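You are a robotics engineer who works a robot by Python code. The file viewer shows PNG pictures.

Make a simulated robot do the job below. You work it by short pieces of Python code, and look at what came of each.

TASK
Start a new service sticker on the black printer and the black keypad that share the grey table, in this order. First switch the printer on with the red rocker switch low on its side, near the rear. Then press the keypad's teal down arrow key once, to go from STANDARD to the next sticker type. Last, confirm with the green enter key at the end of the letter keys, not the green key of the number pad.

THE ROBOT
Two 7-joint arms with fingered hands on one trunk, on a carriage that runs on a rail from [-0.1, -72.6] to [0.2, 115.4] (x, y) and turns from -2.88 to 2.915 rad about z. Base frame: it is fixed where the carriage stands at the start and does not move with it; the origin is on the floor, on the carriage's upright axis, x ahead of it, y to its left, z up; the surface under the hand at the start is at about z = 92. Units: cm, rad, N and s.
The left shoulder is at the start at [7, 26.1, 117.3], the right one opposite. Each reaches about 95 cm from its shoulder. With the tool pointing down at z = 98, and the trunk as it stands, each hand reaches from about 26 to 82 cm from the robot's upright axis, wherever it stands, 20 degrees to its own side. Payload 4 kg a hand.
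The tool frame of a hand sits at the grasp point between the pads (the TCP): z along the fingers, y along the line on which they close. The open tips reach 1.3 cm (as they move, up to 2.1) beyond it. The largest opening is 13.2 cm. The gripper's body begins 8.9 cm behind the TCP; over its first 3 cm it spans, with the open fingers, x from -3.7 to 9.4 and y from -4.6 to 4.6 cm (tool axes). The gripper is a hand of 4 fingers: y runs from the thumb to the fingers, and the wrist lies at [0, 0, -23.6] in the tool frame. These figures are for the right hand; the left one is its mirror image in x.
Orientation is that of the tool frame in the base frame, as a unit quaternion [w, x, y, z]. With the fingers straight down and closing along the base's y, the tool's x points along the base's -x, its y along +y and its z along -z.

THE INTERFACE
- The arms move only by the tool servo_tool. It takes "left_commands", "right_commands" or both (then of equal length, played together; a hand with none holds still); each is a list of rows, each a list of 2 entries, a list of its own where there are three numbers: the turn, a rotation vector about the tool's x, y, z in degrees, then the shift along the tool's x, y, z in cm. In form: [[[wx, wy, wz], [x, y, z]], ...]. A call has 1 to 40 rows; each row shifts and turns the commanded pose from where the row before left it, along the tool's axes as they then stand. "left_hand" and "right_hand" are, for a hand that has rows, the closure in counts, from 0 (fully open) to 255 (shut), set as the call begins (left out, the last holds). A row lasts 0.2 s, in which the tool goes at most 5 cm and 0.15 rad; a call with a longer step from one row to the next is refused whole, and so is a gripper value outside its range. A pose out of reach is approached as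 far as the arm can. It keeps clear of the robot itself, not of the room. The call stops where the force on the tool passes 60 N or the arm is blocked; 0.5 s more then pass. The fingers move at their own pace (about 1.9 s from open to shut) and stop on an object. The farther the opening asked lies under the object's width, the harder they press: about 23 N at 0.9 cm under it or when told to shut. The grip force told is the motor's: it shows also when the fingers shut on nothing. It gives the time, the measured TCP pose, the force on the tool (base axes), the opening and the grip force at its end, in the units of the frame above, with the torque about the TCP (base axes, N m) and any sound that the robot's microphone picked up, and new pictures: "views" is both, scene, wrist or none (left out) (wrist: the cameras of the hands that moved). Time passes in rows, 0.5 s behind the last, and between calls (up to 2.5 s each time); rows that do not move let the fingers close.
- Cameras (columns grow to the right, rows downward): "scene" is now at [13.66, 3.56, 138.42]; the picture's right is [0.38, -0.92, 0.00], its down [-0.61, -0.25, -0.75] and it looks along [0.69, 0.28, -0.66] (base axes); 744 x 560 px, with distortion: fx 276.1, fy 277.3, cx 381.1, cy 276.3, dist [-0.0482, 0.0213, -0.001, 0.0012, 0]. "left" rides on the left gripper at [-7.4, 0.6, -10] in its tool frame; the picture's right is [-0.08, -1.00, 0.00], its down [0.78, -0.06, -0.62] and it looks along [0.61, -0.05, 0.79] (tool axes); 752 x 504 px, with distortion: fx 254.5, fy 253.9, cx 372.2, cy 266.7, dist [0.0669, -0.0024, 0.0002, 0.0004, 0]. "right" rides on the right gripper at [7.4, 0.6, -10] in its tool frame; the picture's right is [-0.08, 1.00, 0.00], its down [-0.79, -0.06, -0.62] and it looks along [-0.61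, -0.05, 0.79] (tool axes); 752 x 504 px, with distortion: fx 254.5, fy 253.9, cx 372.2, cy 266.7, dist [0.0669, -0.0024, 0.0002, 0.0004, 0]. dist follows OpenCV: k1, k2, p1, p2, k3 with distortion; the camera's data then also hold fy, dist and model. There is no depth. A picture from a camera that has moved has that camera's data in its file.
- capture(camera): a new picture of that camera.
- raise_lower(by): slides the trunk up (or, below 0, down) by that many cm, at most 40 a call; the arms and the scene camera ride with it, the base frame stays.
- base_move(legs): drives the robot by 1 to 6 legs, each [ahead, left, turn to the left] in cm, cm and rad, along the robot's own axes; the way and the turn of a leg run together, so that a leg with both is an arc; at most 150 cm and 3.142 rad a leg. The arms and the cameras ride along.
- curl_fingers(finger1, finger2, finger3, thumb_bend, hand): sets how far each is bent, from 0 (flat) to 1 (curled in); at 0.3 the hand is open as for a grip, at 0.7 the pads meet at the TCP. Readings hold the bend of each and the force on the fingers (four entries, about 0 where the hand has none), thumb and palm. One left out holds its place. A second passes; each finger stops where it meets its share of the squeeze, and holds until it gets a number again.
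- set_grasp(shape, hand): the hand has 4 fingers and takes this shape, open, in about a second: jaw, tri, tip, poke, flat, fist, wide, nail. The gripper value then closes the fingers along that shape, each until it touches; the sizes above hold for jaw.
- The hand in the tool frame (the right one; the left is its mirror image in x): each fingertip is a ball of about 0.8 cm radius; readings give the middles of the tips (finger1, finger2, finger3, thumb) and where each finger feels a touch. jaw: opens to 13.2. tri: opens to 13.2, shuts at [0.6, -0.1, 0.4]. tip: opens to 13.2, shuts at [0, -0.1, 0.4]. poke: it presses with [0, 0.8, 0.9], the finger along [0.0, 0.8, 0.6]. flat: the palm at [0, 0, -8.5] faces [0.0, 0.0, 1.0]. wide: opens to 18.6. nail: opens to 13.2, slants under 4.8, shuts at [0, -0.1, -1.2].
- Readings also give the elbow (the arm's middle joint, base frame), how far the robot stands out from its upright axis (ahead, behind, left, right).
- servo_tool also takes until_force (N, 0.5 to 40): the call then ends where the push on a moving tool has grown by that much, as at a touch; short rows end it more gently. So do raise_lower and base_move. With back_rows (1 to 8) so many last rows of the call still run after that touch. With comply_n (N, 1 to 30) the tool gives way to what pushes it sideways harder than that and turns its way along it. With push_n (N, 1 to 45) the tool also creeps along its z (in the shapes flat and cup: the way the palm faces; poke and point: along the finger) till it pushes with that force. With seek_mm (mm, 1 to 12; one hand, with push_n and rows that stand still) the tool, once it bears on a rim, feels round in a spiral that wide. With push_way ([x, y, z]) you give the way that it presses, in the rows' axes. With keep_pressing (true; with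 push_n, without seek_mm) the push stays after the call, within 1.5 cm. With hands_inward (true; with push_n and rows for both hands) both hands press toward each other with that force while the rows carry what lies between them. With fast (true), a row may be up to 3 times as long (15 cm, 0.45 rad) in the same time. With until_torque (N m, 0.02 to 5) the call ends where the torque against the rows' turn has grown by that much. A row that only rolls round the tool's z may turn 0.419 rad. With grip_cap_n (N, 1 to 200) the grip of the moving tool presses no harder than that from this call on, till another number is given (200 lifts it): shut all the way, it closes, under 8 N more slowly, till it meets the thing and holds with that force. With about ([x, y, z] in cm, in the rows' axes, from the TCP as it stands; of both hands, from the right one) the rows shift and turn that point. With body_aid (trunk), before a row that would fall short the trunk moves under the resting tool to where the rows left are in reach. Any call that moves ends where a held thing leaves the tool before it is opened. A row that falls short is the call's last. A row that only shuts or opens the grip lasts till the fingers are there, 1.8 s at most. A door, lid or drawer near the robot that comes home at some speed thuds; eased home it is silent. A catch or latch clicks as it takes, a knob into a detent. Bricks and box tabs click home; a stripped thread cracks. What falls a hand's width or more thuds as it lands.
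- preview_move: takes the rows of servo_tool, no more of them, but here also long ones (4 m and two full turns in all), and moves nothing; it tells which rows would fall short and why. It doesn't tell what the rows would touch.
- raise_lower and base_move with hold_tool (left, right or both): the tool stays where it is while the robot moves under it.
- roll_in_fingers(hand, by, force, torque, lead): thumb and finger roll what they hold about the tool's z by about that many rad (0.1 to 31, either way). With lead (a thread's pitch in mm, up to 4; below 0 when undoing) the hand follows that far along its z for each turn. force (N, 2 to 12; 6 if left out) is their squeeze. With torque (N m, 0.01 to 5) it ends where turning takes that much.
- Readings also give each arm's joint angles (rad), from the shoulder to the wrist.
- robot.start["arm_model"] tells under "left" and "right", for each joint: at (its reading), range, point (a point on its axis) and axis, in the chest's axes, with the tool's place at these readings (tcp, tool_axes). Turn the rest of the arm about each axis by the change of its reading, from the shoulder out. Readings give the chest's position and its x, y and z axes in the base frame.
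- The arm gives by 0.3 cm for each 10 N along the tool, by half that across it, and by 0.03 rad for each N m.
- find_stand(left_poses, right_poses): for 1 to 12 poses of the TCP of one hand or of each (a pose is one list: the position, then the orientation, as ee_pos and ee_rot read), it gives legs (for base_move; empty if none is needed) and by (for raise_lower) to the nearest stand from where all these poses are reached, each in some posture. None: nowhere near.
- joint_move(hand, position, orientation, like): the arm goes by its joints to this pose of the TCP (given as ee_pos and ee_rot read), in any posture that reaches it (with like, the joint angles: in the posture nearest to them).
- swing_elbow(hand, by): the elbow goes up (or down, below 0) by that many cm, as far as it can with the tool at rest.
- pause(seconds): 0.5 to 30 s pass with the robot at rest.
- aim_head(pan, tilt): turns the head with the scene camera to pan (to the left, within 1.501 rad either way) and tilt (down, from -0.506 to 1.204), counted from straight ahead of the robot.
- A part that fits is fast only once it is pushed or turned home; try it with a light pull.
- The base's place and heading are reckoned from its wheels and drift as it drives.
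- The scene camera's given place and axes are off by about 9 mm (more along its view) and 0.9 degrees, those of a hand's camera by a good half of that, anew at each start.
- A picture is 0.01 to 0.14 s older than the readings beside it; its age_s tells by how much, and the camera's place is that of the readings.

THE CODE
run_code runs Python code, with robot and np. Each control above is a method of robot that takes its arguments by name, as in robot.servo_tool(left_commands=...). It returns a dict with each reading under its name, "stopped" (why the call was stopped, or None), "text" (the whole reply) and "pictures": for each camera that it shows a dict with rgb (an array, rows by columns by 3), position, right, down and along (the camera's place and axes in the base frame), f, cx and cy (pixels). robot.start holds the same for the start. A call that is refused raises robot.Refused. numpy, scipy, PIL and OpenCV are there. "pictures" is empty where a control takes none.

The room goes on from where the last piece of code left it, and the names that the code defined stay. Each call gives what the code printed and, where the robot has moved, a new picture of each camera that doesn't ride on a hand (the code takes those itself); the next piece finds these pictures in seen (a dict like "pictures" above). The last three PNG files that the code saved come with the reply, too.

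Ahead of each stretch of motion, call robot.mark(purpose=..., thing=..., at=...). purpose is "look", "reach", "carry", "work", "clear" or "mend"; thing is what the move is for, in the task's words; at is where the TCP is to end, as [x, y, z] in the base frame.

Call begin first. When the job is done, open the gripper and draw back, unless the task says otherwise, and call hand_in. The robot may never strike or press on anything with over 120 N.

Request:
begin()

```text
The code runs in /workdir/runs/start0.
time_s: 0.0
left_ee_pos: [39.64, 49.38, 114.23]
left_ee_rot: [0.0, -0.001, 1.0, 0.0]
left_wrist_force: [0.5, 0.3, -0.2]
left_torque: [0.0, 0.0, -0.03]
left_gripper_width: 13.19
left_finger_force: 0.1
left_shape: jaw
left_bend: [0.3, 0.3, 0.3, 0.3]
left_finger forces: [0.1, 0.0, 0.0, 0.0, 0.1, 0.0]
left_fingertips: [[-2.28, 7.38, 0.47], [0.0, 7.37, 0.56], [2.3, 7.4, 0.52], [-0.01, -7.51, 0.39]]
left_joint angles: [0.075, 1.944, 0.164, 1.759, -1.154, 1.726, -1.332]
left_elbow: [8.96, 60.42, 131.59]
right_ee_pos: [57.73, -0.73, 123.16]
right_ee_rot: [0.001, 0.0, 1.0, 0.001]
right_wrist_force: [0.0, -0.9, 0.2]
right_torque: [0.0, 0.02, -0.02]
right_gripper_width: 13.19
right_finger_force: 0.1
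right_shape: jaw
right_bend: [0.3, 0.3, 0.3, 0.3]
right_finger forces: [0.1, 0.0, 0.1, 0.0, 0.0, 0.0]
right_fingertips: [[2.29, 7.45, 0.45], [0.07, 7.39, 0.48], [-2.28, 7.38, 0.54], [-0.02, -7.44, 0.4]]
right_joint angles: [1.97, 0.073, -1.358, 0.866, -1.403, 2.005, 2.443]
right_elbow: [41.14, -25.88, 132.29]
trunk travel left (down, up): [-65.0, 29.0]
robot x, y, heading: [0.09, 0.3, -0.005]
stands out: [68.2, 21.9, 136.4, 93.7]
chest position: [-0.0, -0.02, 117.32]
chest axes: [[1.0, 0.0, 0.0], [0.0, 1.0, 0.0], [0.0, 0.0, 1.0]]
head pan, tilt: [0.391, 0.724]
at 0 s; pictures: scene
```

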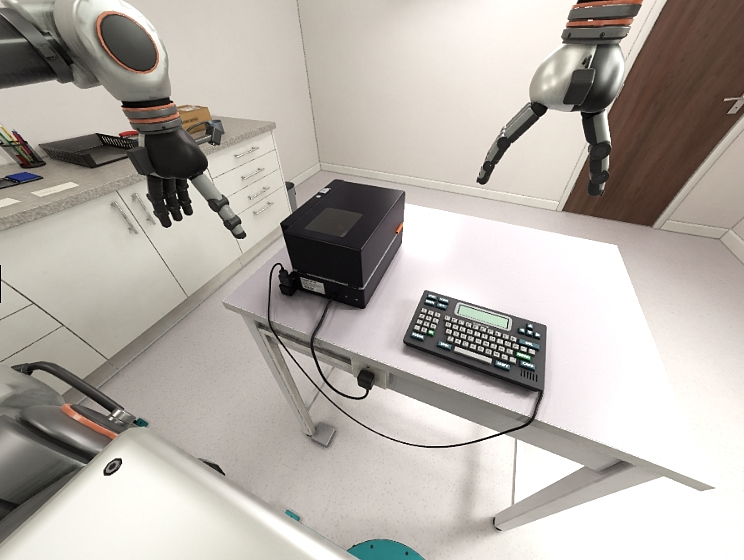

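```python
from PIL import Image
import cv2, os
print(robot.start.keys())
P={}
for c in ['scene','left','right']:
    r=robot.capture(camera=c)
    p=r['pictures'][c]; P[c]=p
    print(c,{k:v for k,v in p.items() if k!='rgb'})
Image.fromarray(P['left']['rgb']).resize((1504,1008),Image.LANCZOS).save('left0.png')
Image.fromarray(P['right']['rgb']).resize((1504,1008),Image.LANCZOS).save('right0.png')
Image.fromarray(P['scene']['rgb'][160:420,220:580]).resize((1440,1040),Image.LANCZOS).save('scene0.png')
print(robot.start['arm_model'])
```

```text
dict_keys(['stopped', 'text', 'time_s', 'left_ee_pos', 'left_ee_rot', 'left_wrist_force', 'left_torque', 'left_gripper_width', 'left_finger_force', 'left_shape', 'left_bend', 'left_finger forces', 'left_fingertips', 'left_joint angles', 'left_elbow', 'right_ee_pos', 'right_ee_rot', 'right_wrist_force', 'right_torque', 'right_gripper_width', 'right_finger_force', 'right_shape', 'right_bend', 'right_finger forces', 'right_fingertips', 'right_joint angles', 'right_elbow', 'trunk travel left (down, up)', 'robot x, y, heading', 'stands out', 'chest position', 'chest axes', 'head pan, tilt', 'pictures', 'arm_model'])
scene {'position': array([ 13.66,   3.56, 138.42]), 'right': array([ 0.3805, -0.9248,  0.    ]), 'down': array([-0.6126, -0.2521, -0.7491]), 'along': array([ 0.6928,  0.285 , -0.6625]), 'f': 276.1, 'cx': 381.1, 'cy': 276.3, 'fy': 277.3, 'dist': array([-0.0482,  0.0213, -0.001 ,  0.0012,  0.    ]), 'model': 'radial', 'age_s': 0.038}
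left {'position': array([ 46.95,  49.81, 124.25]), 'right': array([ 0.0791, -0.9969,  0.0021]), 'down': array([-0.7857, -0.061 ,  0.6156]), 'along': array([-0.6136, -0.0504, -0.7881]), 'f': 254.5, 'cx': 372.2, 'cy': 266.7, 'fy': 253.9, 'dist': array([ 0.0669, -0.0024,  0.0002,  0.0004,  0.    ]), 'model': 'radial', 'age_s': 0.02}
right {'position': array([ 50.51,  -0.22, 133.13]), 'right': array([7.71e-02, 9.97e-01, 1.00e-04]), 'down': array([ 0.7849, -0.0607,  0.6167]), 'along': array([ 0.6149, -0.0475, -0.7872]), 'f': 254.5, 'cx': 372.2, 'cy': 266.7, 'fy': 253.9, 'dist': array([ 0.0669, -0.0024,  0.0002,  0.0004,  0.    ]), 'model': 'radial', 'age_s': 0.046}
{'left': {'at': [0.07505, 1.94499, 0.16493, 1.75894, -1.15331, 1.72543, -1.33116], 'range': [[-1.15192, 2.96706], [-0.40143, 2.56563], [-2.56563, 2.56563], [0.03491, 2.51327], [-2.86234, 2.86234], [-2.00713, 2.00713], [-3.00197, 3.00197]], 'point': [[7.0, 18.79, 0.0], [7.0, 26.1, 0.0], [6.69, 36.5, 4.08], [9.03, 60.59, 14.29], [19.66, 60.96, 17.18], [39.71, 49.43, 20.64], [39.71, 49.43, 15.14]], 'axis': [[0.0, -1.0, 0.0], [0.9972, 0.0, 0.075], [0.0274, -0.9308, -0.3646], [0.2325, 0.3606, -0.9033], [-0.9602, 0.2331, -0.1541], [0.2359, 0.9718, -0.0001], [0.0, 0.0001, 1.0]], 'slides': [False, False, False, False, False, False, False], 'tcp': [39.71, 49.42, -3.0], 'tool_axes': [[-1.0, -0.0014, 0.0], [-0.0014, 1.0, -0.0001], [0.0, -0.0001, -1.0]]}, 'right': {'at': [1.9703, 0.074, -1.35804, 0.86603, -1.40272, 2.00521, 2.44276], 'range': [[-1.15192, 2.96706], [-0.40143, 2.56563], [-2.56563, 2.56563], [0.03491, 2.51327], [-2.86234, 2.86234], [-2.00713, 2.00713], [-3.00197, 3.00197]], 'point': [[7.0, -18.8, 0.0], [7.0, -26.11, 0.0], [17.27, -26.93, 4.34], [41.18, -25.81, 15.15], [49.58, -20.62, 20.07], [57.72, -0.85, 29.53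], [57.72, -0.84, 24.03]], 'axis': [[0.0, -1.0, 0.0], [0.389, 0.0, -0.9213], [0.9187, -0.0739, 0.3879], [-0.3946, -0.2106, 0.8944], [0.5834, 0.6947, 0.4209], [-0.7659, 0.6429, 0.0004], [-0.0003, 0.0003, -1.0]], 'slides': [False, False, False, False, False, False, False], 'tcp': [57.72, -0.84, 5.9], 'tool_axes': [[-1.0, -0.0005, 0.0003], [-0.0005, 1.0, 0.0003], [-0.0003, 0.0003, -1.0]]}}
at 0 s; pictures: left0.png, right0.png, scene0.png
```

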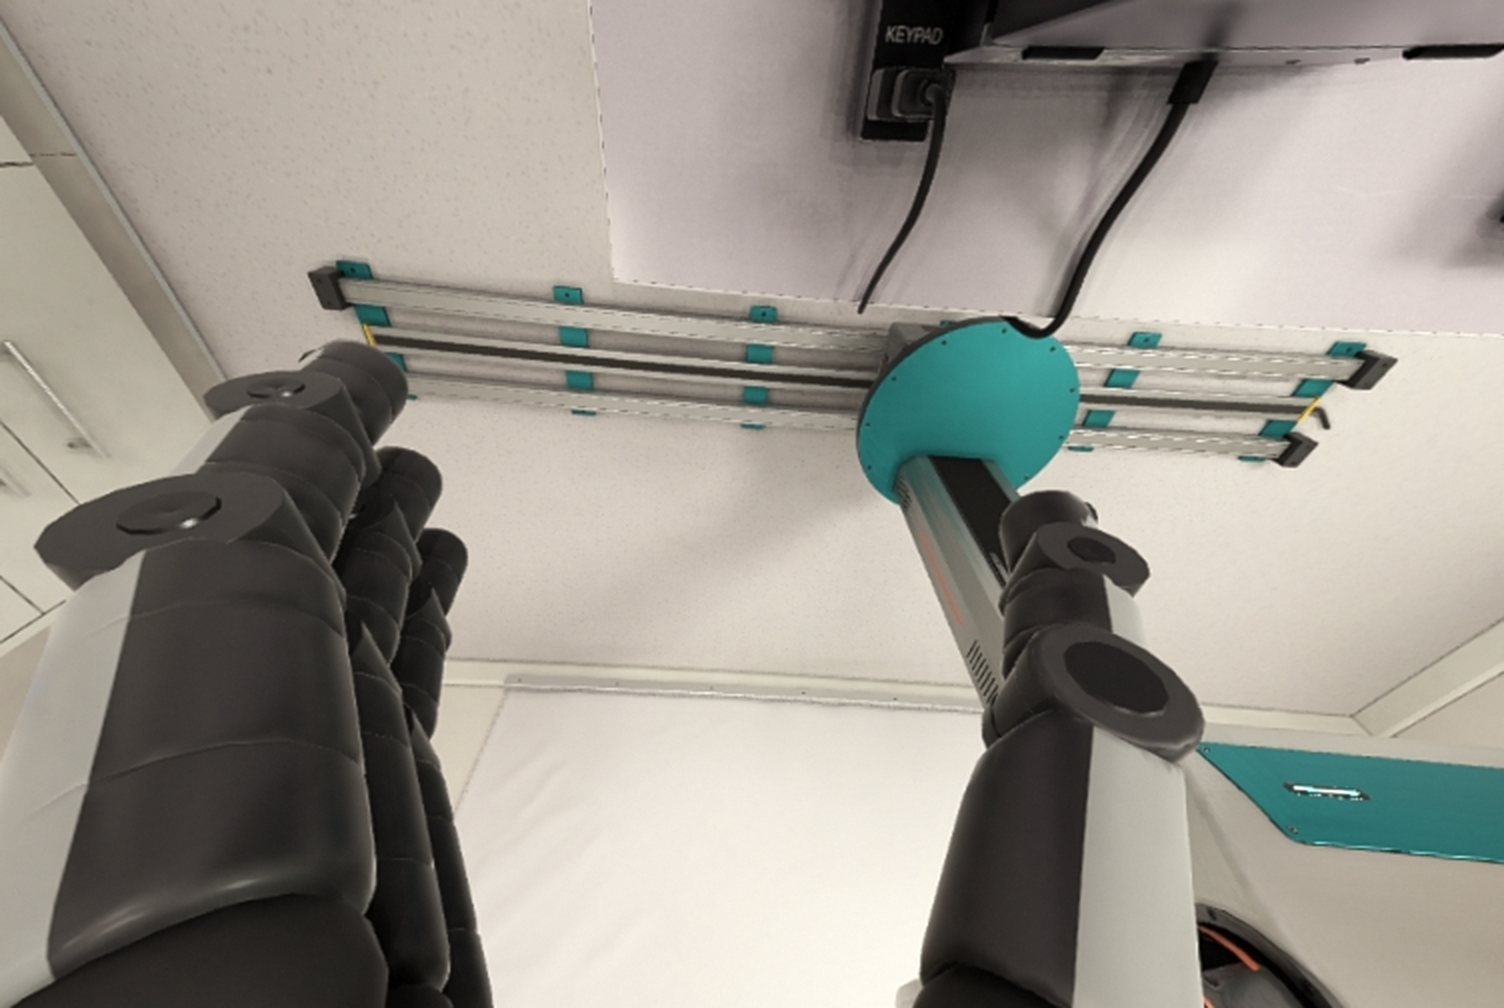

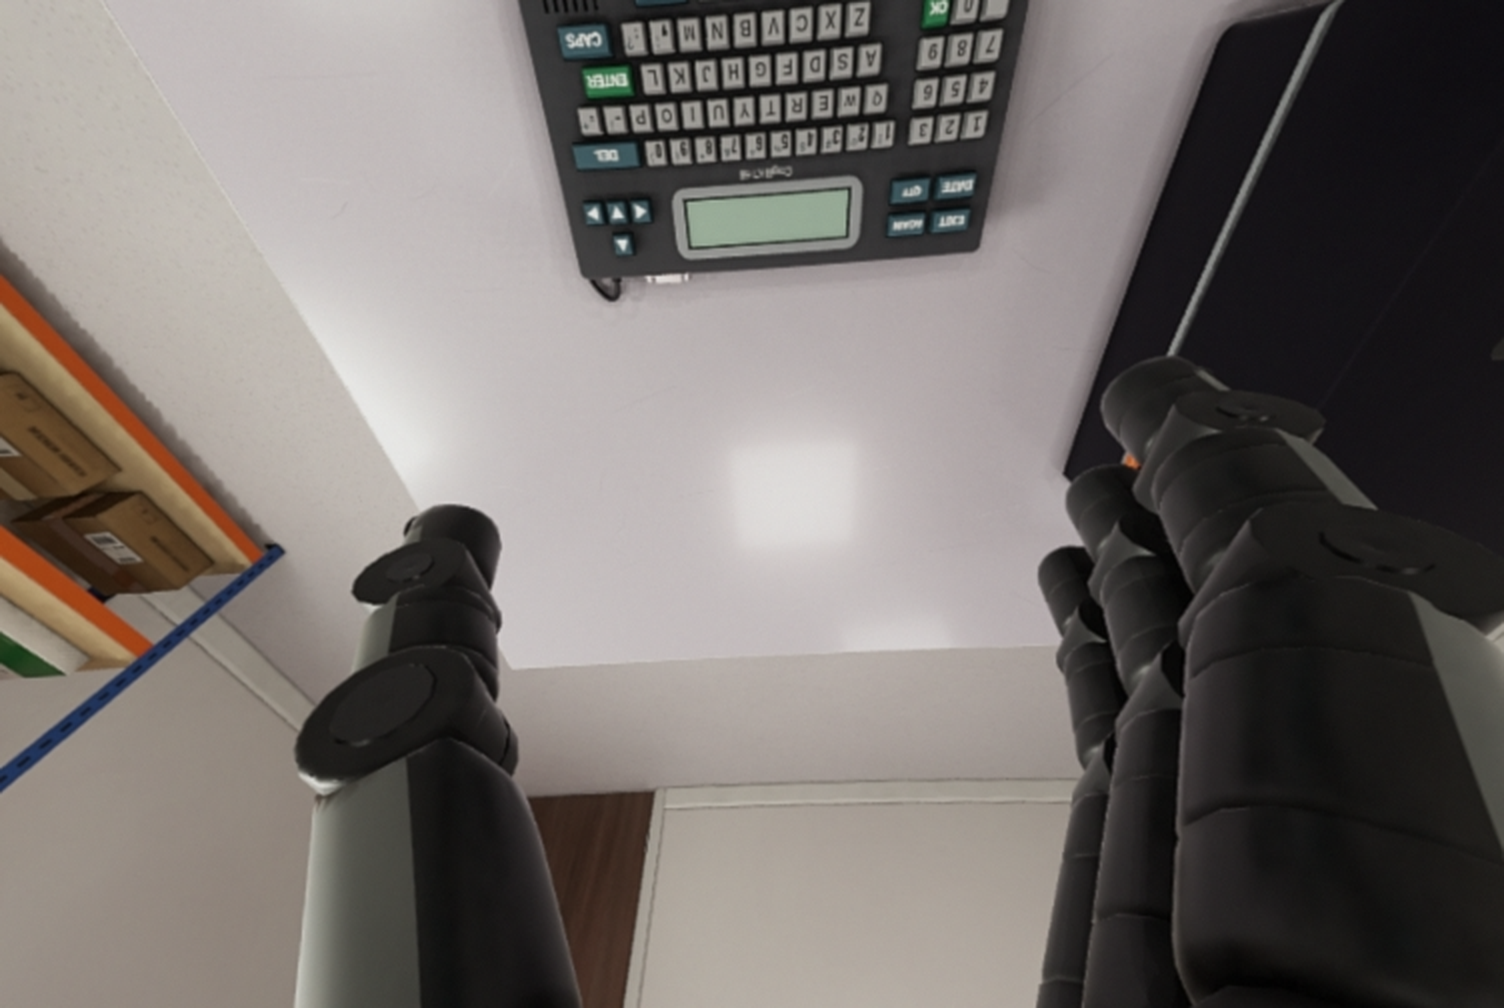

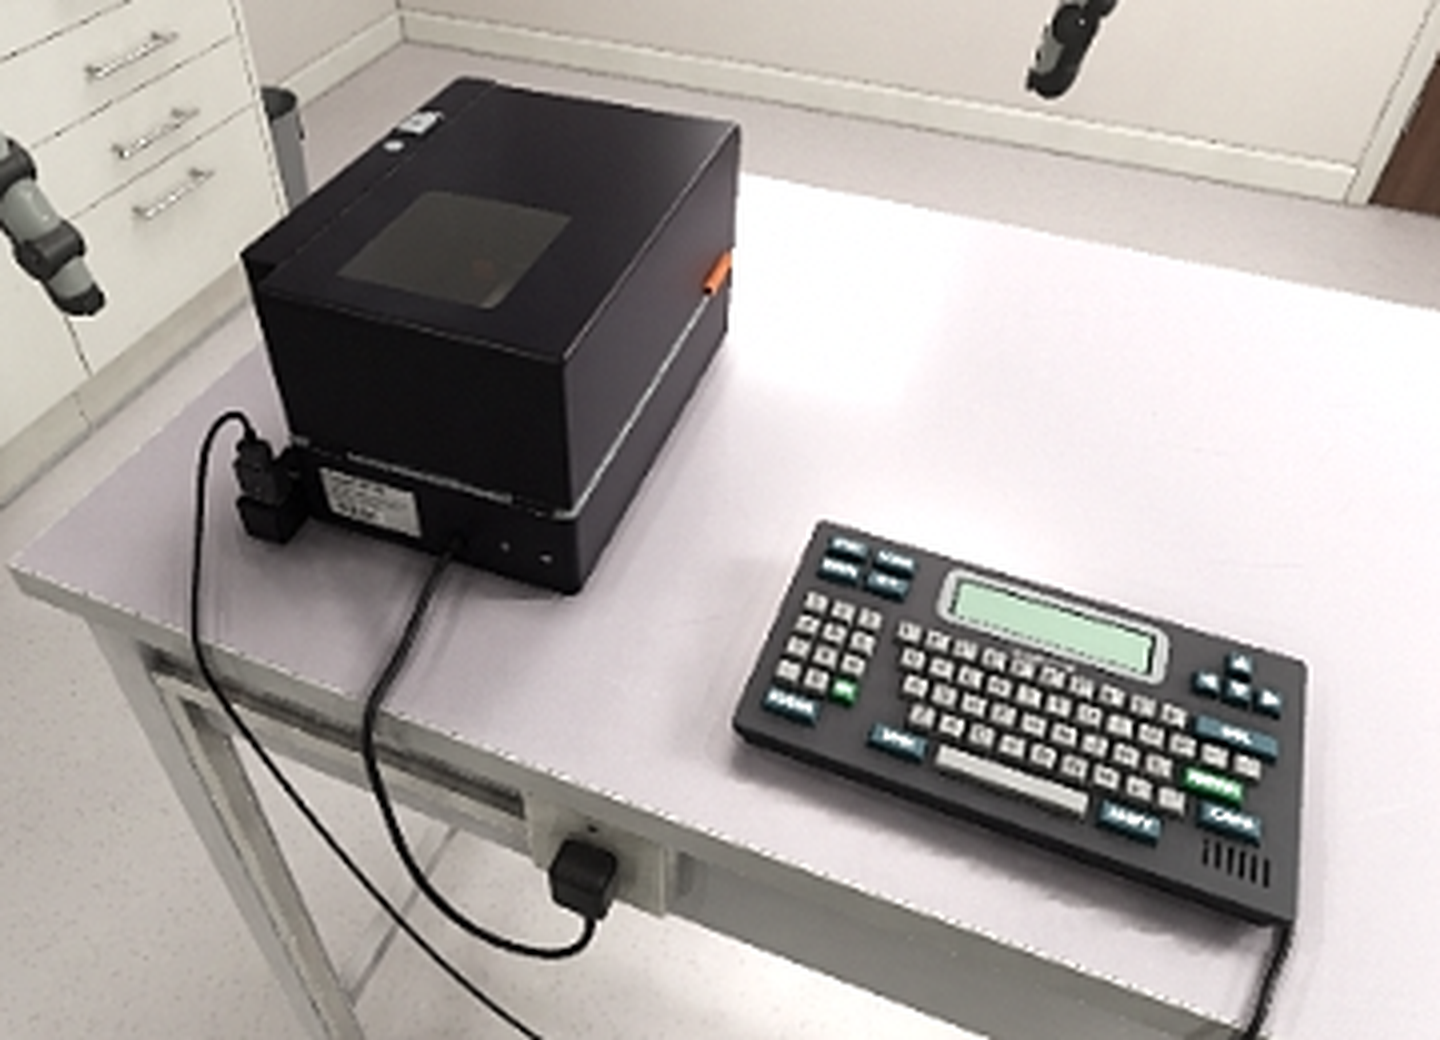

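```python
from scipy.spatial.transform import Rotation as Rot
def ray(p,u,v):
    K=np.array([[p['f'],0,p['cx']],[0,p['fy'],p['cy']],[0,0,1.]])
    x,y=cv2.undistortPointsIter(np.array([[[u,v]]],float),K,np.array(p['dist']),None,None,(cv2.TERM_CRITERIA_COUNT|cv2.TERM_CRITERIA_EPS,100,1e-9))[0,0]
    d=x*p['right']+y*p['down']+p['along']
    return np.array(p['position'],float),d/np.linalg.norm(d)
def onz(p,u,v,z):
    o,d=ray(p,u,v); return o+d*(z-o[2])/d[2]
def proj(p,X):
    X=np.atleast_2d(X)-p['position']
    c=np.stack([X@p['right'],X@p['down'],X@p['along']],1)
    K=np.array([[p['f'],0,p['cx']],[0,p['fy'],p['cy']],[0,0,1.]])
    return cv2.projectPoints(c,np.zeros(3),np.zeros(3),K,np.array(p['dist']))[0][:,0]
def tri(obs):
    A=np.zeros((3,3));b=np.zeros(3);rs=[]
    for p,u,v in obs:
        o,d=ray(p,u,v);M=np.eye(3)-np.outer(d,d);A+=M;b+=M@o;rs.append((o,M))
    X=np.linalg.solve(A,b)
    return X,[np.linalg.norm(M@(X-o)) for o,M in rs]
np.set_printoptions(precision=2,suppress=True)
S=lambda x,y:(P['scene'],220+(x+.5)/4-.5,160+(y+.5)/4-.5)
L=lambda x,y:(P['left'],(x+.5)/2-.5,(y+.5)/2-.5)
Rr=lambda x,y:(P['right'],(x+.5)/2-.5,(y+.5)/2-.5)
print('table corner',tri([S(10,568),L(613,280)]))
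print('enter',tri([S(1214,782),Rr(607,81)]))
print('down',tri([S(1238,691),Rr(618,212)]))
print('up',tri([S(1241,663),Rr(623,245)]))
print('ok',tri([S(845,690),Rr(935,12)]))
print('exit',tri([S(848,546),Rr(950,221)]))
for n,s in dict(rr=S(575,595),rl=S(300,520),fr=S(727,335),tc=S(10,568)).items(): print(n,onz(*s,92))
for n,s in dict(rl=L(945,62),box=L(865,138),tc=L(613,280)).items(): print(n,onz(*s,92))
for z in (106,108,110,112):
  print(z,[onz(*s,z) for s in (S(243,255),S(563,360),S(740,125),S(462,77))])
def crop(p,box,s,name,gain=1):
    a=p['rgb'][box[1]:box[3],box[0]:box[2]].astype(float)
    a=(255*(a/255)**(1/gain)).clip(0,255).astype(np.uint8)
    Image.fromarray(a).resize((a.shape[1]*s,a.shape[0]*s),Image.BICUBIC).save(name)
crop(P['left'],(400,0,752,170),4,'l.png',1.8)
crop(P['scene'],(250,170,420,320),7,'s.png',1.8)
crop(P['right'],(250,0,530,160),5,'r.png',1.)
```

```text
table corner (array([39.99, 56.36, 90.97]), [np.float64(0.7955647846774235), np.float64(0.7955647846774322)])
enter (array([48.33, -8.48, 95.73]), [np.float64(1.02540903344239), np.float64(1.025409033442389)])
down (array([53.98, -9.36, 95.81]), [np.float64(1.0681166324794624), np.float64(1.0681166324794684)])
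up (array([55.68, -9.43, 95.97]), [np.float64(1.0646416794001226), np.float64(1.0646416794001161)])
ok (array([47.24,  8.19, 96.14]), [np.float64(1.1955150702503328), np.float64(1.1955150702503394)])
exit (array([55.72, 10.32, 97.14]), [np.float64(1.1813847029610245), np.float64(1.1813847029610238)])
rr [50.67 23.09 92.  ]
rl [49.75 41.04 92.  ]
fr [77.89 23.55 92.  ]
tc [39.84 54.46 92.  ]
rl [49.51 40.9  92.  ]
box [46.78 43.86 92.  ]
tc [39.6 56.7 92. ]
106 [array([ 55.59,  45.69, 106.  ]), array([ 53.37,  24.36, 106.  ]), array([ 82.48,  24.92, 106.  ]), array([ 82.59,  46.71, 106.  ])]
108 [array([ 53.  ,  43.09, 108.  ]), array([ 50.92,  23.07, 108.  ]), array([ 78.23,  23.61, 108.  ]), array([ 78.33,  44.05, 108.  ])]
110 [array([ 50.42,  40.49, 110.  ]), array([ 48.47,  21.79, 110.  ]), array([ 73.99,  22.29, 110.  ]), array([ 74.08,  41.39, 110.  ])]
112 [array([ 47.83,  37.9 , 112.  ]), array([ 46.02,  20.51, 112.  ]), array([ 69.74,  20.97, 112.  ]), array([ 69.83,  38.72, 112.  ])]
at 0 s; pictures: l.png, s.png, r.png
```

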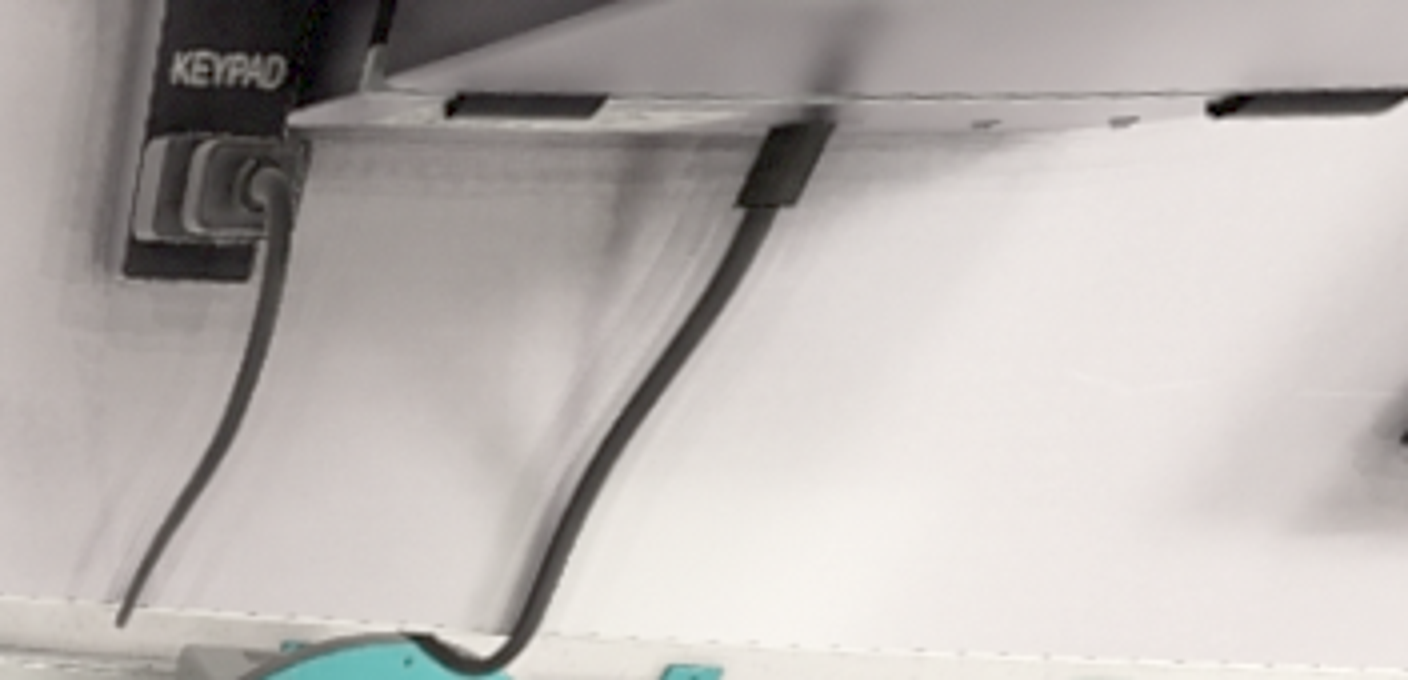

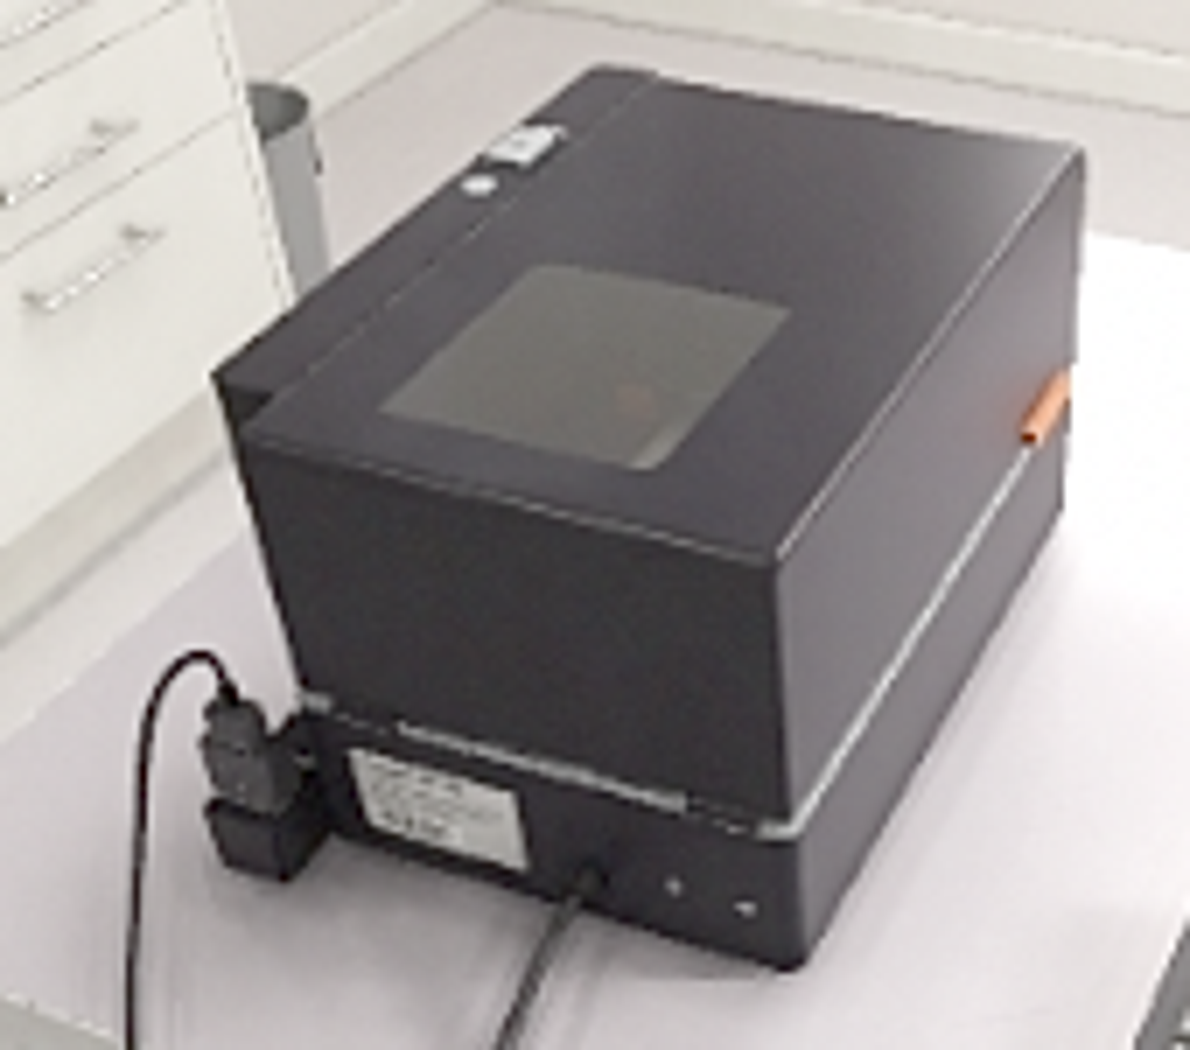

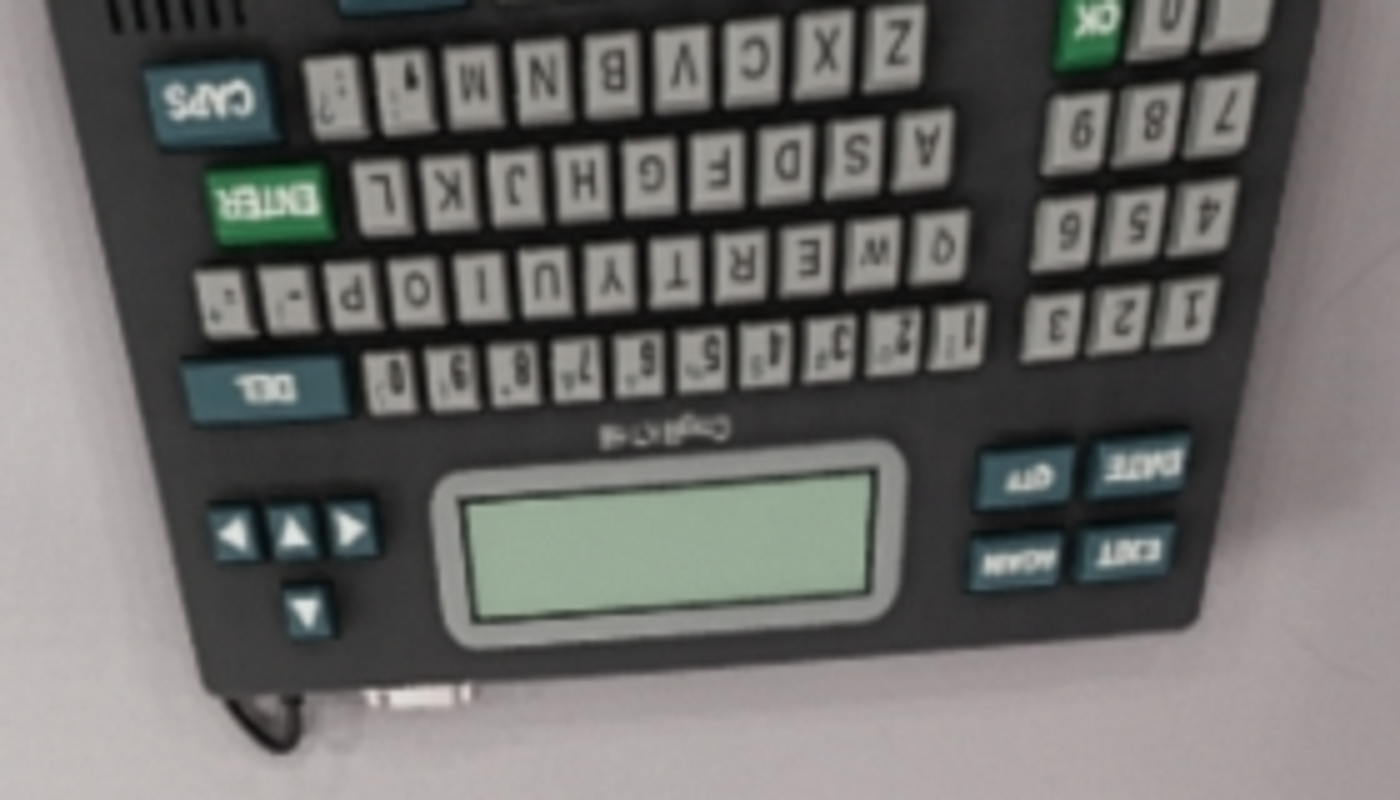

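```python
robot.mark(purpose="reach",thing="red rocker switch",at=[57,50,100])
r=robot.set_grasp(shape="poke",hand="left")
print(r['text'])
p=robot.capture(camera='left')['pictures']['left'];P['left1']=p
Image.fromarray(p['rgb']).resize((1504,1008),Image.LANCZOS).save('left1.png')
p=robot.capture(camera='scene')['pictures']['scene'];P['scene1']=p
crop(p,(80,60,300,280),5,'s.png',1.5)
```

```text
time_s: 1.6
left_ee_pos: [39.64, 49.38, 114.23]
left_ee_rot: [0.0, -0.001, 1.0, 0.0]
left_wrist_force: [-0.6, -0.7, -0.5]
left_torque: [-0.02, 0.0, 0.02]
left_gripper_width: 0.0
left_finger_force: 0.2
left_shape: poke
left_bend: [0.8, 0.8, 0.8, 0.34]
left_finger forces: [0.0, 0.1, 0.0, 0.0, 0.1, 0.0]
left_fingertips: [[-2.27, 0.87, -2.88], [0.05, 0.95, -3.11], [2.37, 0.89, -2.89], [0.01, 0.3, 0.43]]
left_joint angles: [0.075, 1.944, 0.164, 1.759, -1.154, 1.726, -1.332]
left_elbow: [8.96, 60.42, 131.59]
right_ee_pos: [57.73, -0.73, 123.16]
right_ee_rot: [0.001, 0.0, 1.0, 0.001]
right_wrist_force: [-0.8, 0.5, 0.0]
right_torque: [-0.02, -0.02, 0.01]
right_gripper_width: 13.19
right_finger_force: 0.1
right_shape: jaw
right_bend: [0.3, 0.3, 0.3, 0.3]
right_finger forces: [0.1, 0.1, 0.0, 0.0, 0.0, 0.0]
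right_fingertips: [[2.29, 7.45, 0.45], [0.07, 7.39, 0.48], [-2.28, 7.38, 0.54], [-0.02, -7.44, 0.4]]
right_joint angles: [1.97, 0.073, -1.358, 0.866, -1.403, 2.005, 2.443]
right_elbow: [41.14, -25.88, 132.29]
trunk travel left (down, up): [-65.0, 29.0]
robot x, y, heading: [0.09, 0.3, -0.005]
stands out: [68.2, 21.9, 136.4, 93.7]
chest position: [-0.0, -0.02, 117.32]
chest axes: [[1.0, 0.0, 0.0], [0.0, 1.0, 0.0], [0.0, 0.0, 1.0]]
head pan, tilt: [0.391, 0.724]
at 2 s; pictures: scene, left1.png, s.png
```

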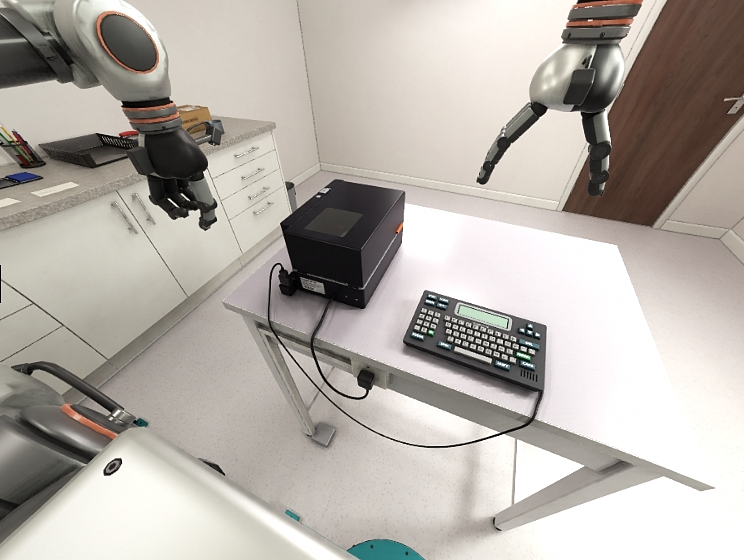

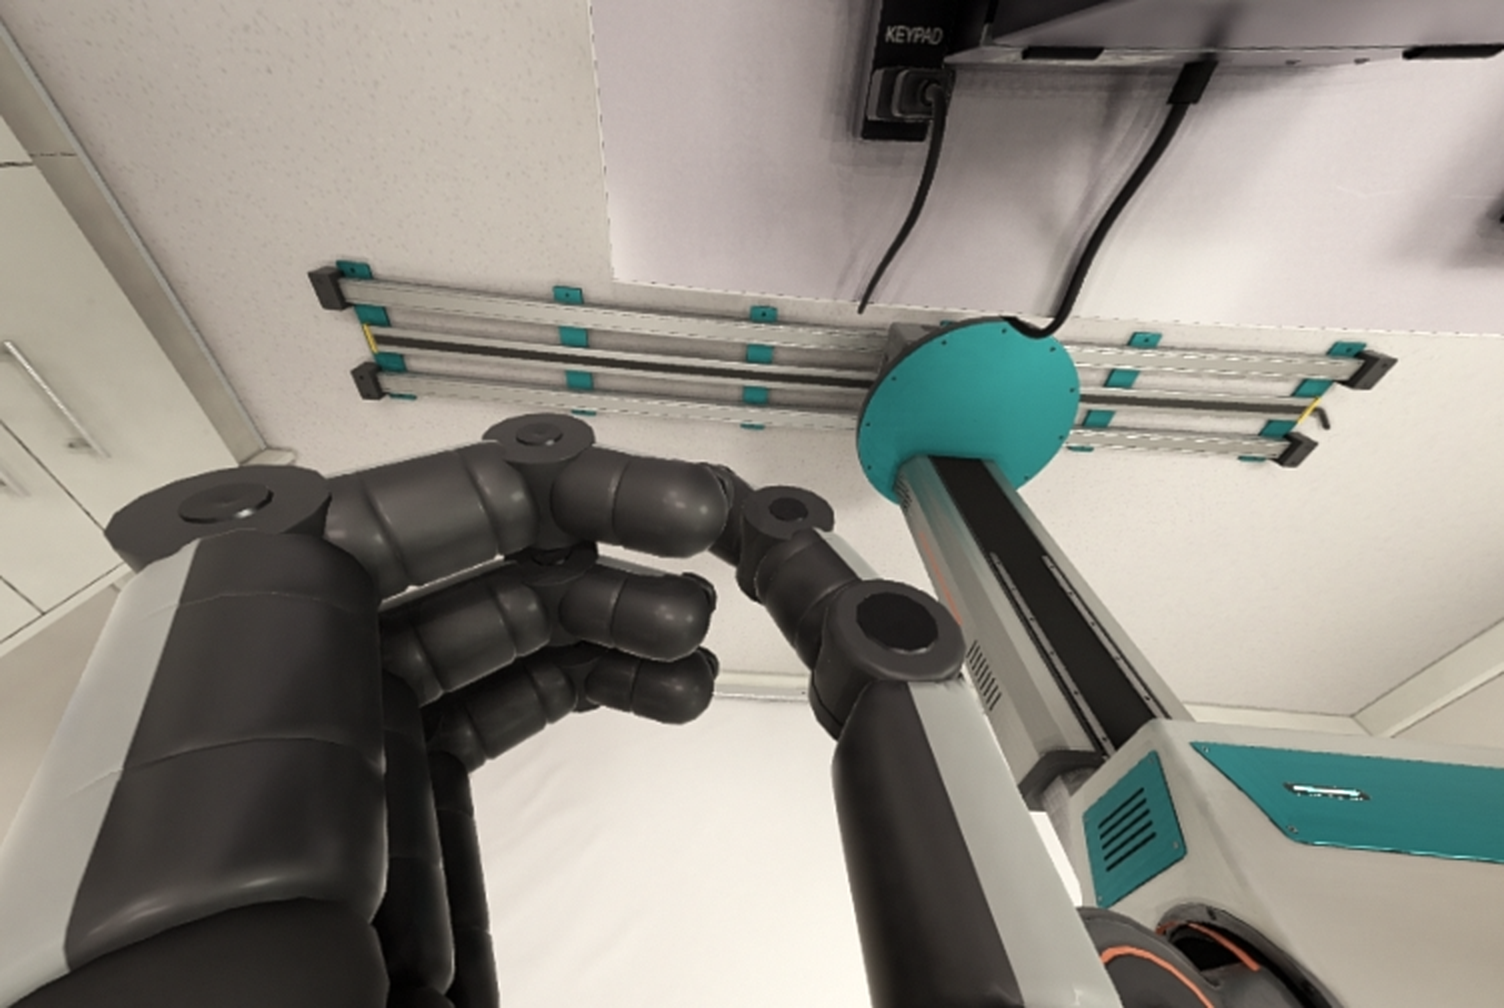

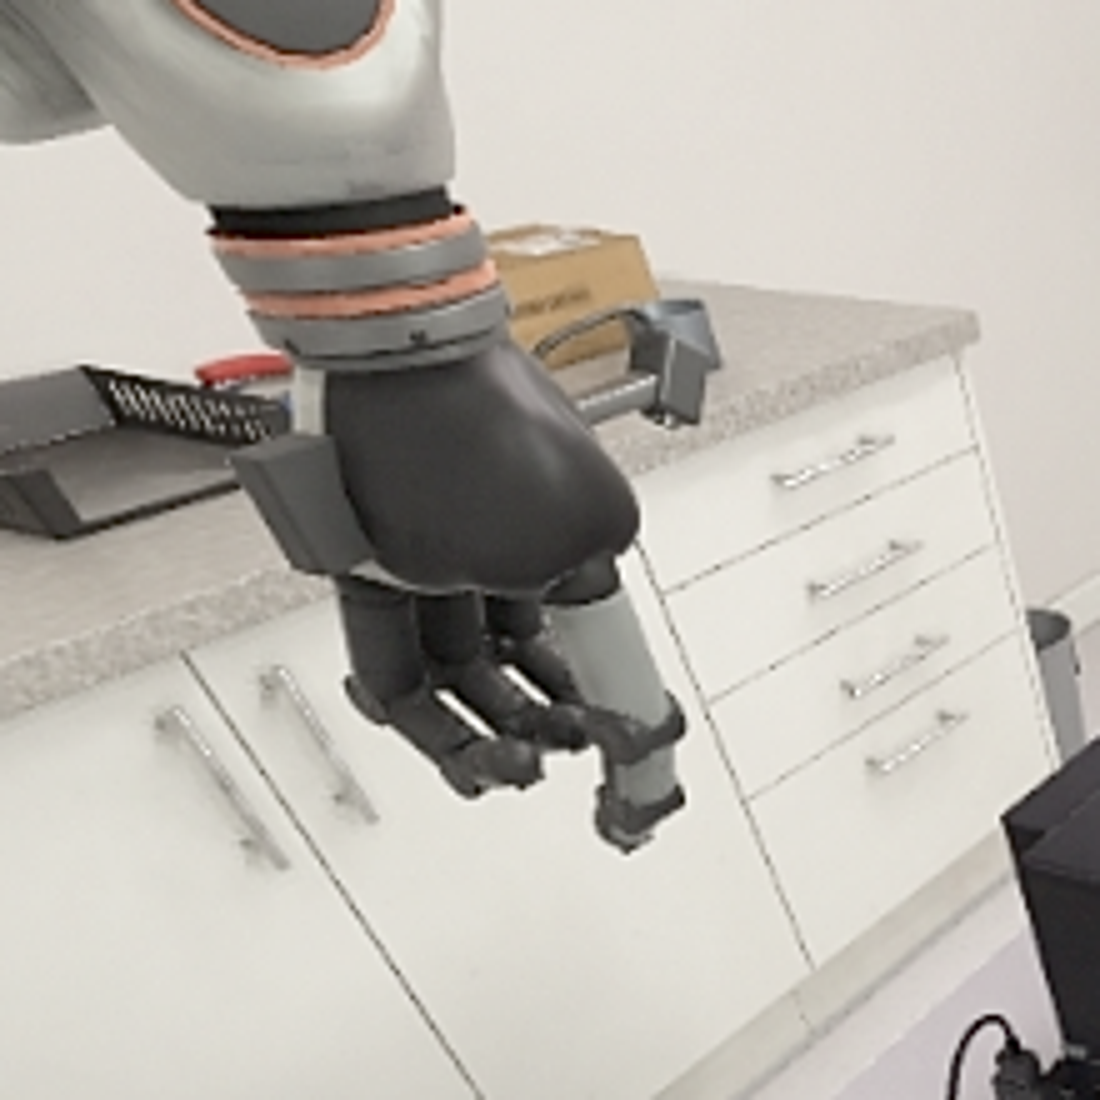

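```python
from scipy.spatial.transform import Slerp
def q2R(q): return Rot.from_quat([q[1],q[2],q[3],q[0]]).as_matrix()
def R2q(R):
    q=Rot.from_matrix(R).as_quat(); return [q[3],q[0],q[1],q[2]]
def frame(z,y):
    z=np.array(z,float);z/=np.linalg.norm(z);y=np.array(y,float);y-=z*(y@z);y/=np.linalg.norm(y)
    return np.stack([np.cross(y,z),y,z],1)
def pose(r,h): return np.array(r[h+'_ee_pos'],float),q2R(r[h+'_ee_rot'])
def rows_from(poses):
    rows=[]
    for (p0,R0),(p1,R1) in zip(poses[:-1],poses[1:]):
        w=Rot.from_matrix(R0.T@R1).as_rotvec(degrees=True); d=R0.T@(p1-p0)
        rows.append([w.tolist(),d.tolist()])
    return rows
def path(p0,R0,p1,R1,via=None,step=3.5,ang=0.13,n=None):
    p0=np.array(p0,float);p1=np.array(p1,float)
    c=(p0+p1)/2 if via is None else np.array(via,float)
    a=Rot.from_matrix(R0.T@R1).magnitude(); Ln=np.linalg.norm(c-p0)+np.linalg.norm(p1-c)
    if n is None: n=int(max(2,np.ceil(1.25*max(Ln/step,a/ang))))
    t=np.linspace(0,1,n+1); s=0.5*t+0.5*(3*t**2-2*t**3)
    sl=Slerp([0,1],Rot.from_matrix([R0,R1]))
    return [((1-u)**2*p0+2*u*(1-u)*c+u*u*p1, sl(min(max(u,0),1)).as_matrix()) for u in s]
def show(r,h):
    for k in r:
        if k.startswith(h) or k in('stopped','time_s','chest position') or 'sound' in k: print(k,r[k])
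last=r
pL,RL=pose(r,'left')
a=np.radians(28)
R1=frame([0,-np.cos(a),-np.sin(a)],[1,0,0])
ps=path(pL,RL,[58,53,101.5],R1,via=[50,56,111])
rows=rows_from(ps);print(len(rows))
pv=robot.preview_move(left_commands=rows);print(pv)
```

```text
18
{'stopped': None, 'text': 'left hand would fall short: row 13, 14, 15, 16, 17, 18 (row 13: joint 1, 7 at its end (1 is at the shoulder); short by 0.9 cm and 0.07 rad; another posture of the arm reaches the last pose; with body_aid the robot looks for a place from which the rows are in reach)\nleft fingertips at the last pose, as now bent (base frame): [[59.0, 54.5, 104.9], [59.1, 55.8, 103.0], [59.0, 56.7, 100.9], [58.4, 52.7, 101.4]]', 'left hand would fall short': 'row 13, 14, 15, 16, 17, 18 (row 13: joint 1, 7 at its end (1 is at the shoulder); short by 0.9 cm and 0.07 rad; another posture of the arm reaches the last pose; with body_aid the robot looks for a place from which the rows are in reach)', 'left fingertips at the last pose, as now bent (base frame)': [[59.0, 54.5, 104.9], [59.1, 55.8, 103.0], [59.0, 56.7, 100.9], [58.4, 52.7, 101.4]], 'pictures': {}}
at 2 s; pictures: scene
```

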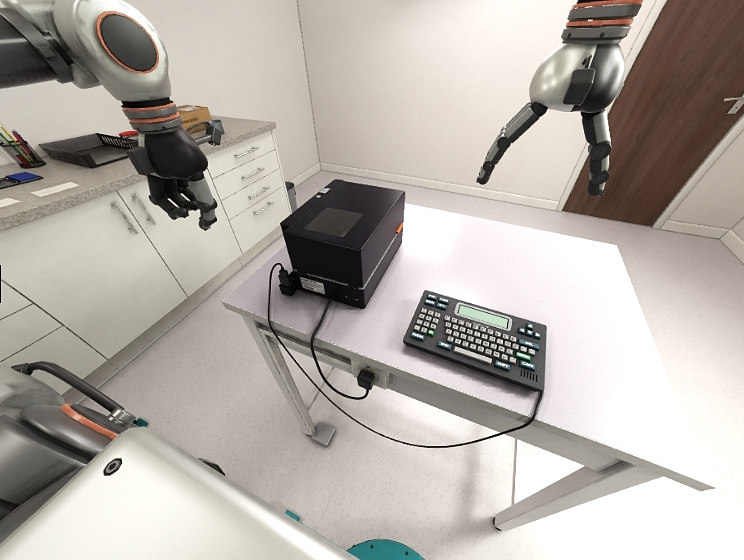

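```python
AM=robot.start['arm_model']
def fk(h,q,chest=np.array([0,0,117.32])):
    m=AM[h];T=np.eye(4);pts=[]
    for i in range(7):
        ax=np.array(m['axis'][i]);ax/=np.linalg.norm(ax);pt=np.array(m['point'][i])
        pts.append((T@np.r_[pt,1])[:3]+chest)
        R=Rot.from_rotvec(ax*(q[i]-m['at'][i])).as_matrix();A=np.eye(4);A[:3,:3]=R;A[:3,3]=pt-R@pt;T=T@A
    return (T@np.r_[m['tcp'],1])[:3]+chest, T[:3,:3]@np.array(m['tool_axes']).T, pts
from scipy.optimize import least_squares
def ik(h,p,R,q0,w=0.02):
    rg=np.array(AM[h]['range'])
    def f(q):
        pp,RR,_=fk(h,q)
        return np.r_[(pp-p)/10,Rot.from_matrix(R.T@RR).as_rotvec()*3,w*(q-q0)]
    s=least_squares(f,np.clip(q0,rg[:,0]+.01,rg[:,1]-.01),bounds=(rg[:,0],rg[:,1]));return s.x,np.linalg.norm(s.fun[:6])
def ori(el,az,roll):
    el,az,roll=np.radians([el,az,roll])
    z=[np.cos(el)*np.sin(az),-np.cos(el)*np.cos(az),-np.sin(el)]
    return frame(z,[np.cos(az),np.sin(az),0])@Rot.from_rotvec([0,0,roll]).as_matrix()
q0=np.array(last['left_joint angles'])
for el in (28,40):
  for az in (0,20):
    for roll in (0,-30,30):
        R1=ori(el,az,roll)
        ps=path(pL,RL,[58,53,101.5],R1,via=[50,56,111])
        ps+=path([58,53,101.5],R1,[58,42,96],R1)[1:]
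        pv=robot.preview_move(left_commands=rows_from(ps))
        q=q0.copy()
        for p_,R_ in ps: q,e=ik('left',p_,R_,q)
        print(el,az,roll,R1[:,1],len(ps),pv['text'].split('\n')[0][:150],q,round(e,3))
```

```text
28 0 0 [1. 0. 0.] 24 left hand would fall short: row 13, 14, 15, 16, 17, 18 (row 13: joint 1, 7 at its end (1 is at the shoulder); short by 0.9 cm and 0.07 rad; another po [-1.15  1.82  0.89  1.51 -0.56  1.17 -3.  ] 1.306
28 0 -30 [ 0.87  0.23 -0.44] 21 left hand would fall short: row 13, 14, 15 (row 13: joint 1, 7 at its end (1 is at the shoulder); short by 1.0 cm and 0.07 rad; another posture of the [-1.15  1.98  0.59  1.29 -0.15  1.3  -3.  ] 0.496
28 0 30 [ 0.87 -0.23  0.44] 28 left hand would fall short: row 15, 16, 17, 18, 19, 20, 21, 22 (row 15: joint 6, 7 at its end (1 is at the shoulder); short by 0.7 cm and 0.07 rad; an [ 0.57  0.63  0.24  1.41 -1.52  2.01 -3.  ] 1.387
28 20 0 [0.94 0.34 0.  ] 22 left hand would fall short: row 13, 14, 15, 16 (row 13: joint 7 at its end (1 is at the shoulder); short by 1.1 cm and 0.07 rad; another posture of th [-1.15  1.73  0.83  1.59 -0.52  0.91 -3.  ] 0.75
28 20 -30 [ 0.73  0.52 -0.44] 19 left hand would fall short: row 18 (row 18: joint 1, 7 at its end (1 is at the shoulder); short by 1.0 cm and 0.0 rad; another posture of the arm reac [-1.15  1.86  0.57  1.45 -0.05  0.99 -3.  ] 0.063
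28 20 30 [0.89 0.08 0.44] 26 left hand would fall short: row 15, 16, 17, 18, 19, 20 (row 15: joint 7 at its end (1 is at the shoulder); short by 0.3 cm and 0.035 rad; another post [ 0.42  0.7   0.27  1.5  -1.57  1.73 -3.  ] 0.82
40 0 0 [1. 0. 0.] 23 left hand would fall short: row 13, 14, 15, 16, 17 (row 13: joint 1, 7 at its end (1 is at the shoulder); short by 1.3 cm and 0.087 rad; another postu [-1.15  1.88  0.9   1.48 -0.7   1.18 -3.  ] 0.976
40 0 -30 [ 0.87  0.32 -0.38] 19 left hand would fall short: row 12, 13 (row 12: joint 1, 7 at its end (1 is at the shoulder); short by 0.9 cm and 0.052 rad; another posture of the ar [-1.15  2.04  0.59  1.24 -0.27  1.28 -3.  ] 0.17
40 0 30 [ 0.87 -0.32  0.38] 28 left hand would fall short: row 14, 15, 16, 17, 18, 19, 20, 21, 22 (row 14: joint 7 at its end (1 is at the shoulder); short by 1.0 cm and 0.105 rad;  [-1.15  1.82  1.05  1.75 -1.06  1.04 -3.  ] 1.807
40 20 0 [0.94 0.34 0.  ] 21 left hand would fall short: row 13, 14, 15 (row 13: joint 1, 7 at its end (1 is at the shoulder); short by 0.6 cm and 0.035 rad; another posture of th [-1.15  1.8   0.82  1.52 -0.6   0.96 -3.  ] 0.366
40 20 -30 [ 0.7   0.6  -0.38] 17 every row is in reach [-1.01  1.91  0.48  1.46 -0.25  0.95 -2.83] 0.0
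40 20 30 [ 0.92 -0.01  0.38] 25 left hand would fall short: row 14, 15, 16, 17, 18, 19 (row 14: joint 7 at its end (1 is at the shoulder); short by 1.2 cm and 0.105 rad; another post [-1.15  1.75  0.99  1.73 -1.01  0.88 -3.  ] 1.08
at 2 s; pictures: scene
```

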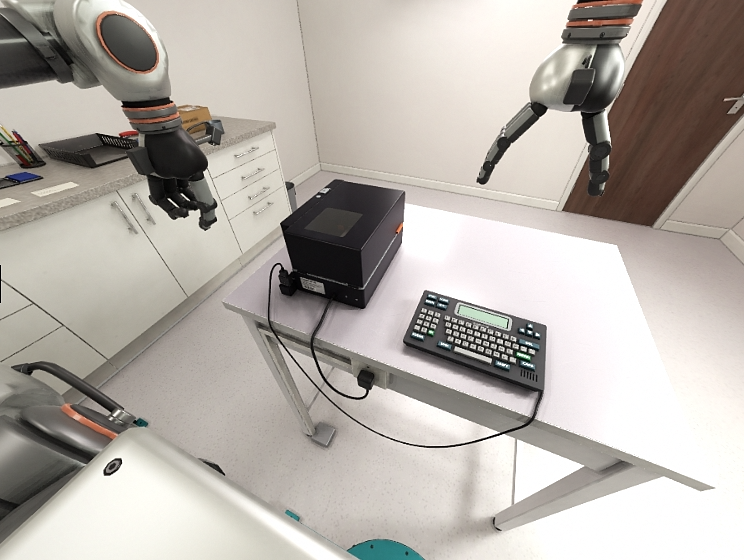

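```python
def totool(p,pt,Rt):
    q=dict(p);q['position']=Rt.T@(p['position']-pt)
    for k in('right','down','along'):q[k]=Rt.T@p[k]
    return q
pt=totool(P['left1'],pL,RL)
def onx(p,u,v,x):
    o,d=ray(p,u,v); return o+d*(x-o[0])/d[0]
for n,(u,v,x) in dict(pip=(225,503,-3.3),pip_edge=(108,530,-3.3),dip=(538,433,-3.2),dip_edge=(538,413,-3.2),tm=(895,617,-1.1),tm_e=(962,640,-1.1),td=(788,508,-.9),td_e=(832,515,-.9)).items():
    print(n,onx(pt,u/2,v/2,x))
print(proj(pt,[[0,.3,.43],[-2.27,.87,-2.88],[0,.8,.9]])*2)
R0=frame([0,0,-1],[0,1,0])
def Rt(tilt,yaw,az=0): return (Rot.from_euler('z',az,degrees=True)*Rot.from_euler('x',-tilt,degrees=True)*Rot.from_euler('z',yaw,degrees=True)).as_matrix()@R0
print(Rt(68,180))
for tl,yw,az in ((68,180,0),(68,180,15),(68,200,0),(68,160,10)):
    ps=path(pL,RL,[55,54,107],Rt(30,110),via=[47,54,113])
    ps+=path([55,54,107],Rt(30,110),[58,48,97],Rt(tl,yw,az))[1:]
    ps+=path([58,48,97],Rt(tl,yw,az),[58,42,96],Rt(tl,yw,az))[1:]
    pv=robot.preview_move(left_commands=rows_from(ps))
    q=q0.copy()
    for p_,R_ in ps: q,e=ik('left',p_,R_,q)
    print(tl,yw,az,len(ps),pv['text'].split('\n')[0][:150],q,round(e,3),fk('left',q)[2][3],fk('left',q)[2][5])
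```

```text
pip [-3.3   6.12 -4.88]
pip_edge [-3.3   6.75 -5.45]
dip [-3.2   3.44 -2.41]
dip_edge [-3.2   3.66 -1.7 ]
tm [-1.1  -2.62 -4.09]
tm_e [-1.1  -3.6  -4.51]
td [-0.9  -1.07 -0.78]
td_e [-0.9  -2.03 -0.94]
[[725.62 506.22]
 [694.26 506.46]
 [706.65 494.53]]
[[ 1.   -0.    0.  ]
 [-0.   -0.37 -0.93]
 [ 0.    0.93 -0.37]]
68 180 0 37 left hand would fall short: row 29, 30, 31, 32, 33 (row 29: joint 1 at its end (1 is at the shoulder); short by 0.6 cm and 0.052 rad; another posture  [-1.15  2.42 -0.18  1.2   0.7   1.61  0.54] 0.035 [ 33.39  51.23 125.69] [ 57.68  63.77 105.14]
68 180 15 38 every row is in reach [-1.05  2.07  0.16  1.4   0.41  1.19  0.8 ] 0.0 [ 24.35  58.6  123.72] [ 52.33  63.17 104.86]
68 200 0 40 left hand would fall short: row 30, 31, 32, 33, 34, 35, 36 (row 30: joint 1 at its end (1 is at the shoulder); short by 0.4 cm and 0.052 rad; another  [-1.15  2.42 -0.18  1.2   0.7   1.61  0.89] 0.036 [ 33.39  51.23 125.69] [ 57.68  63.77 105.14]
68 160 10 35 every row is in reach [-1.07  2.18  0.05  1.33  0.51  1.33  0.37] 0.0 [ 27.49  56.45 124.85] [ 54.19  63.58 104.86]
at 2 s; pictures: scene
```

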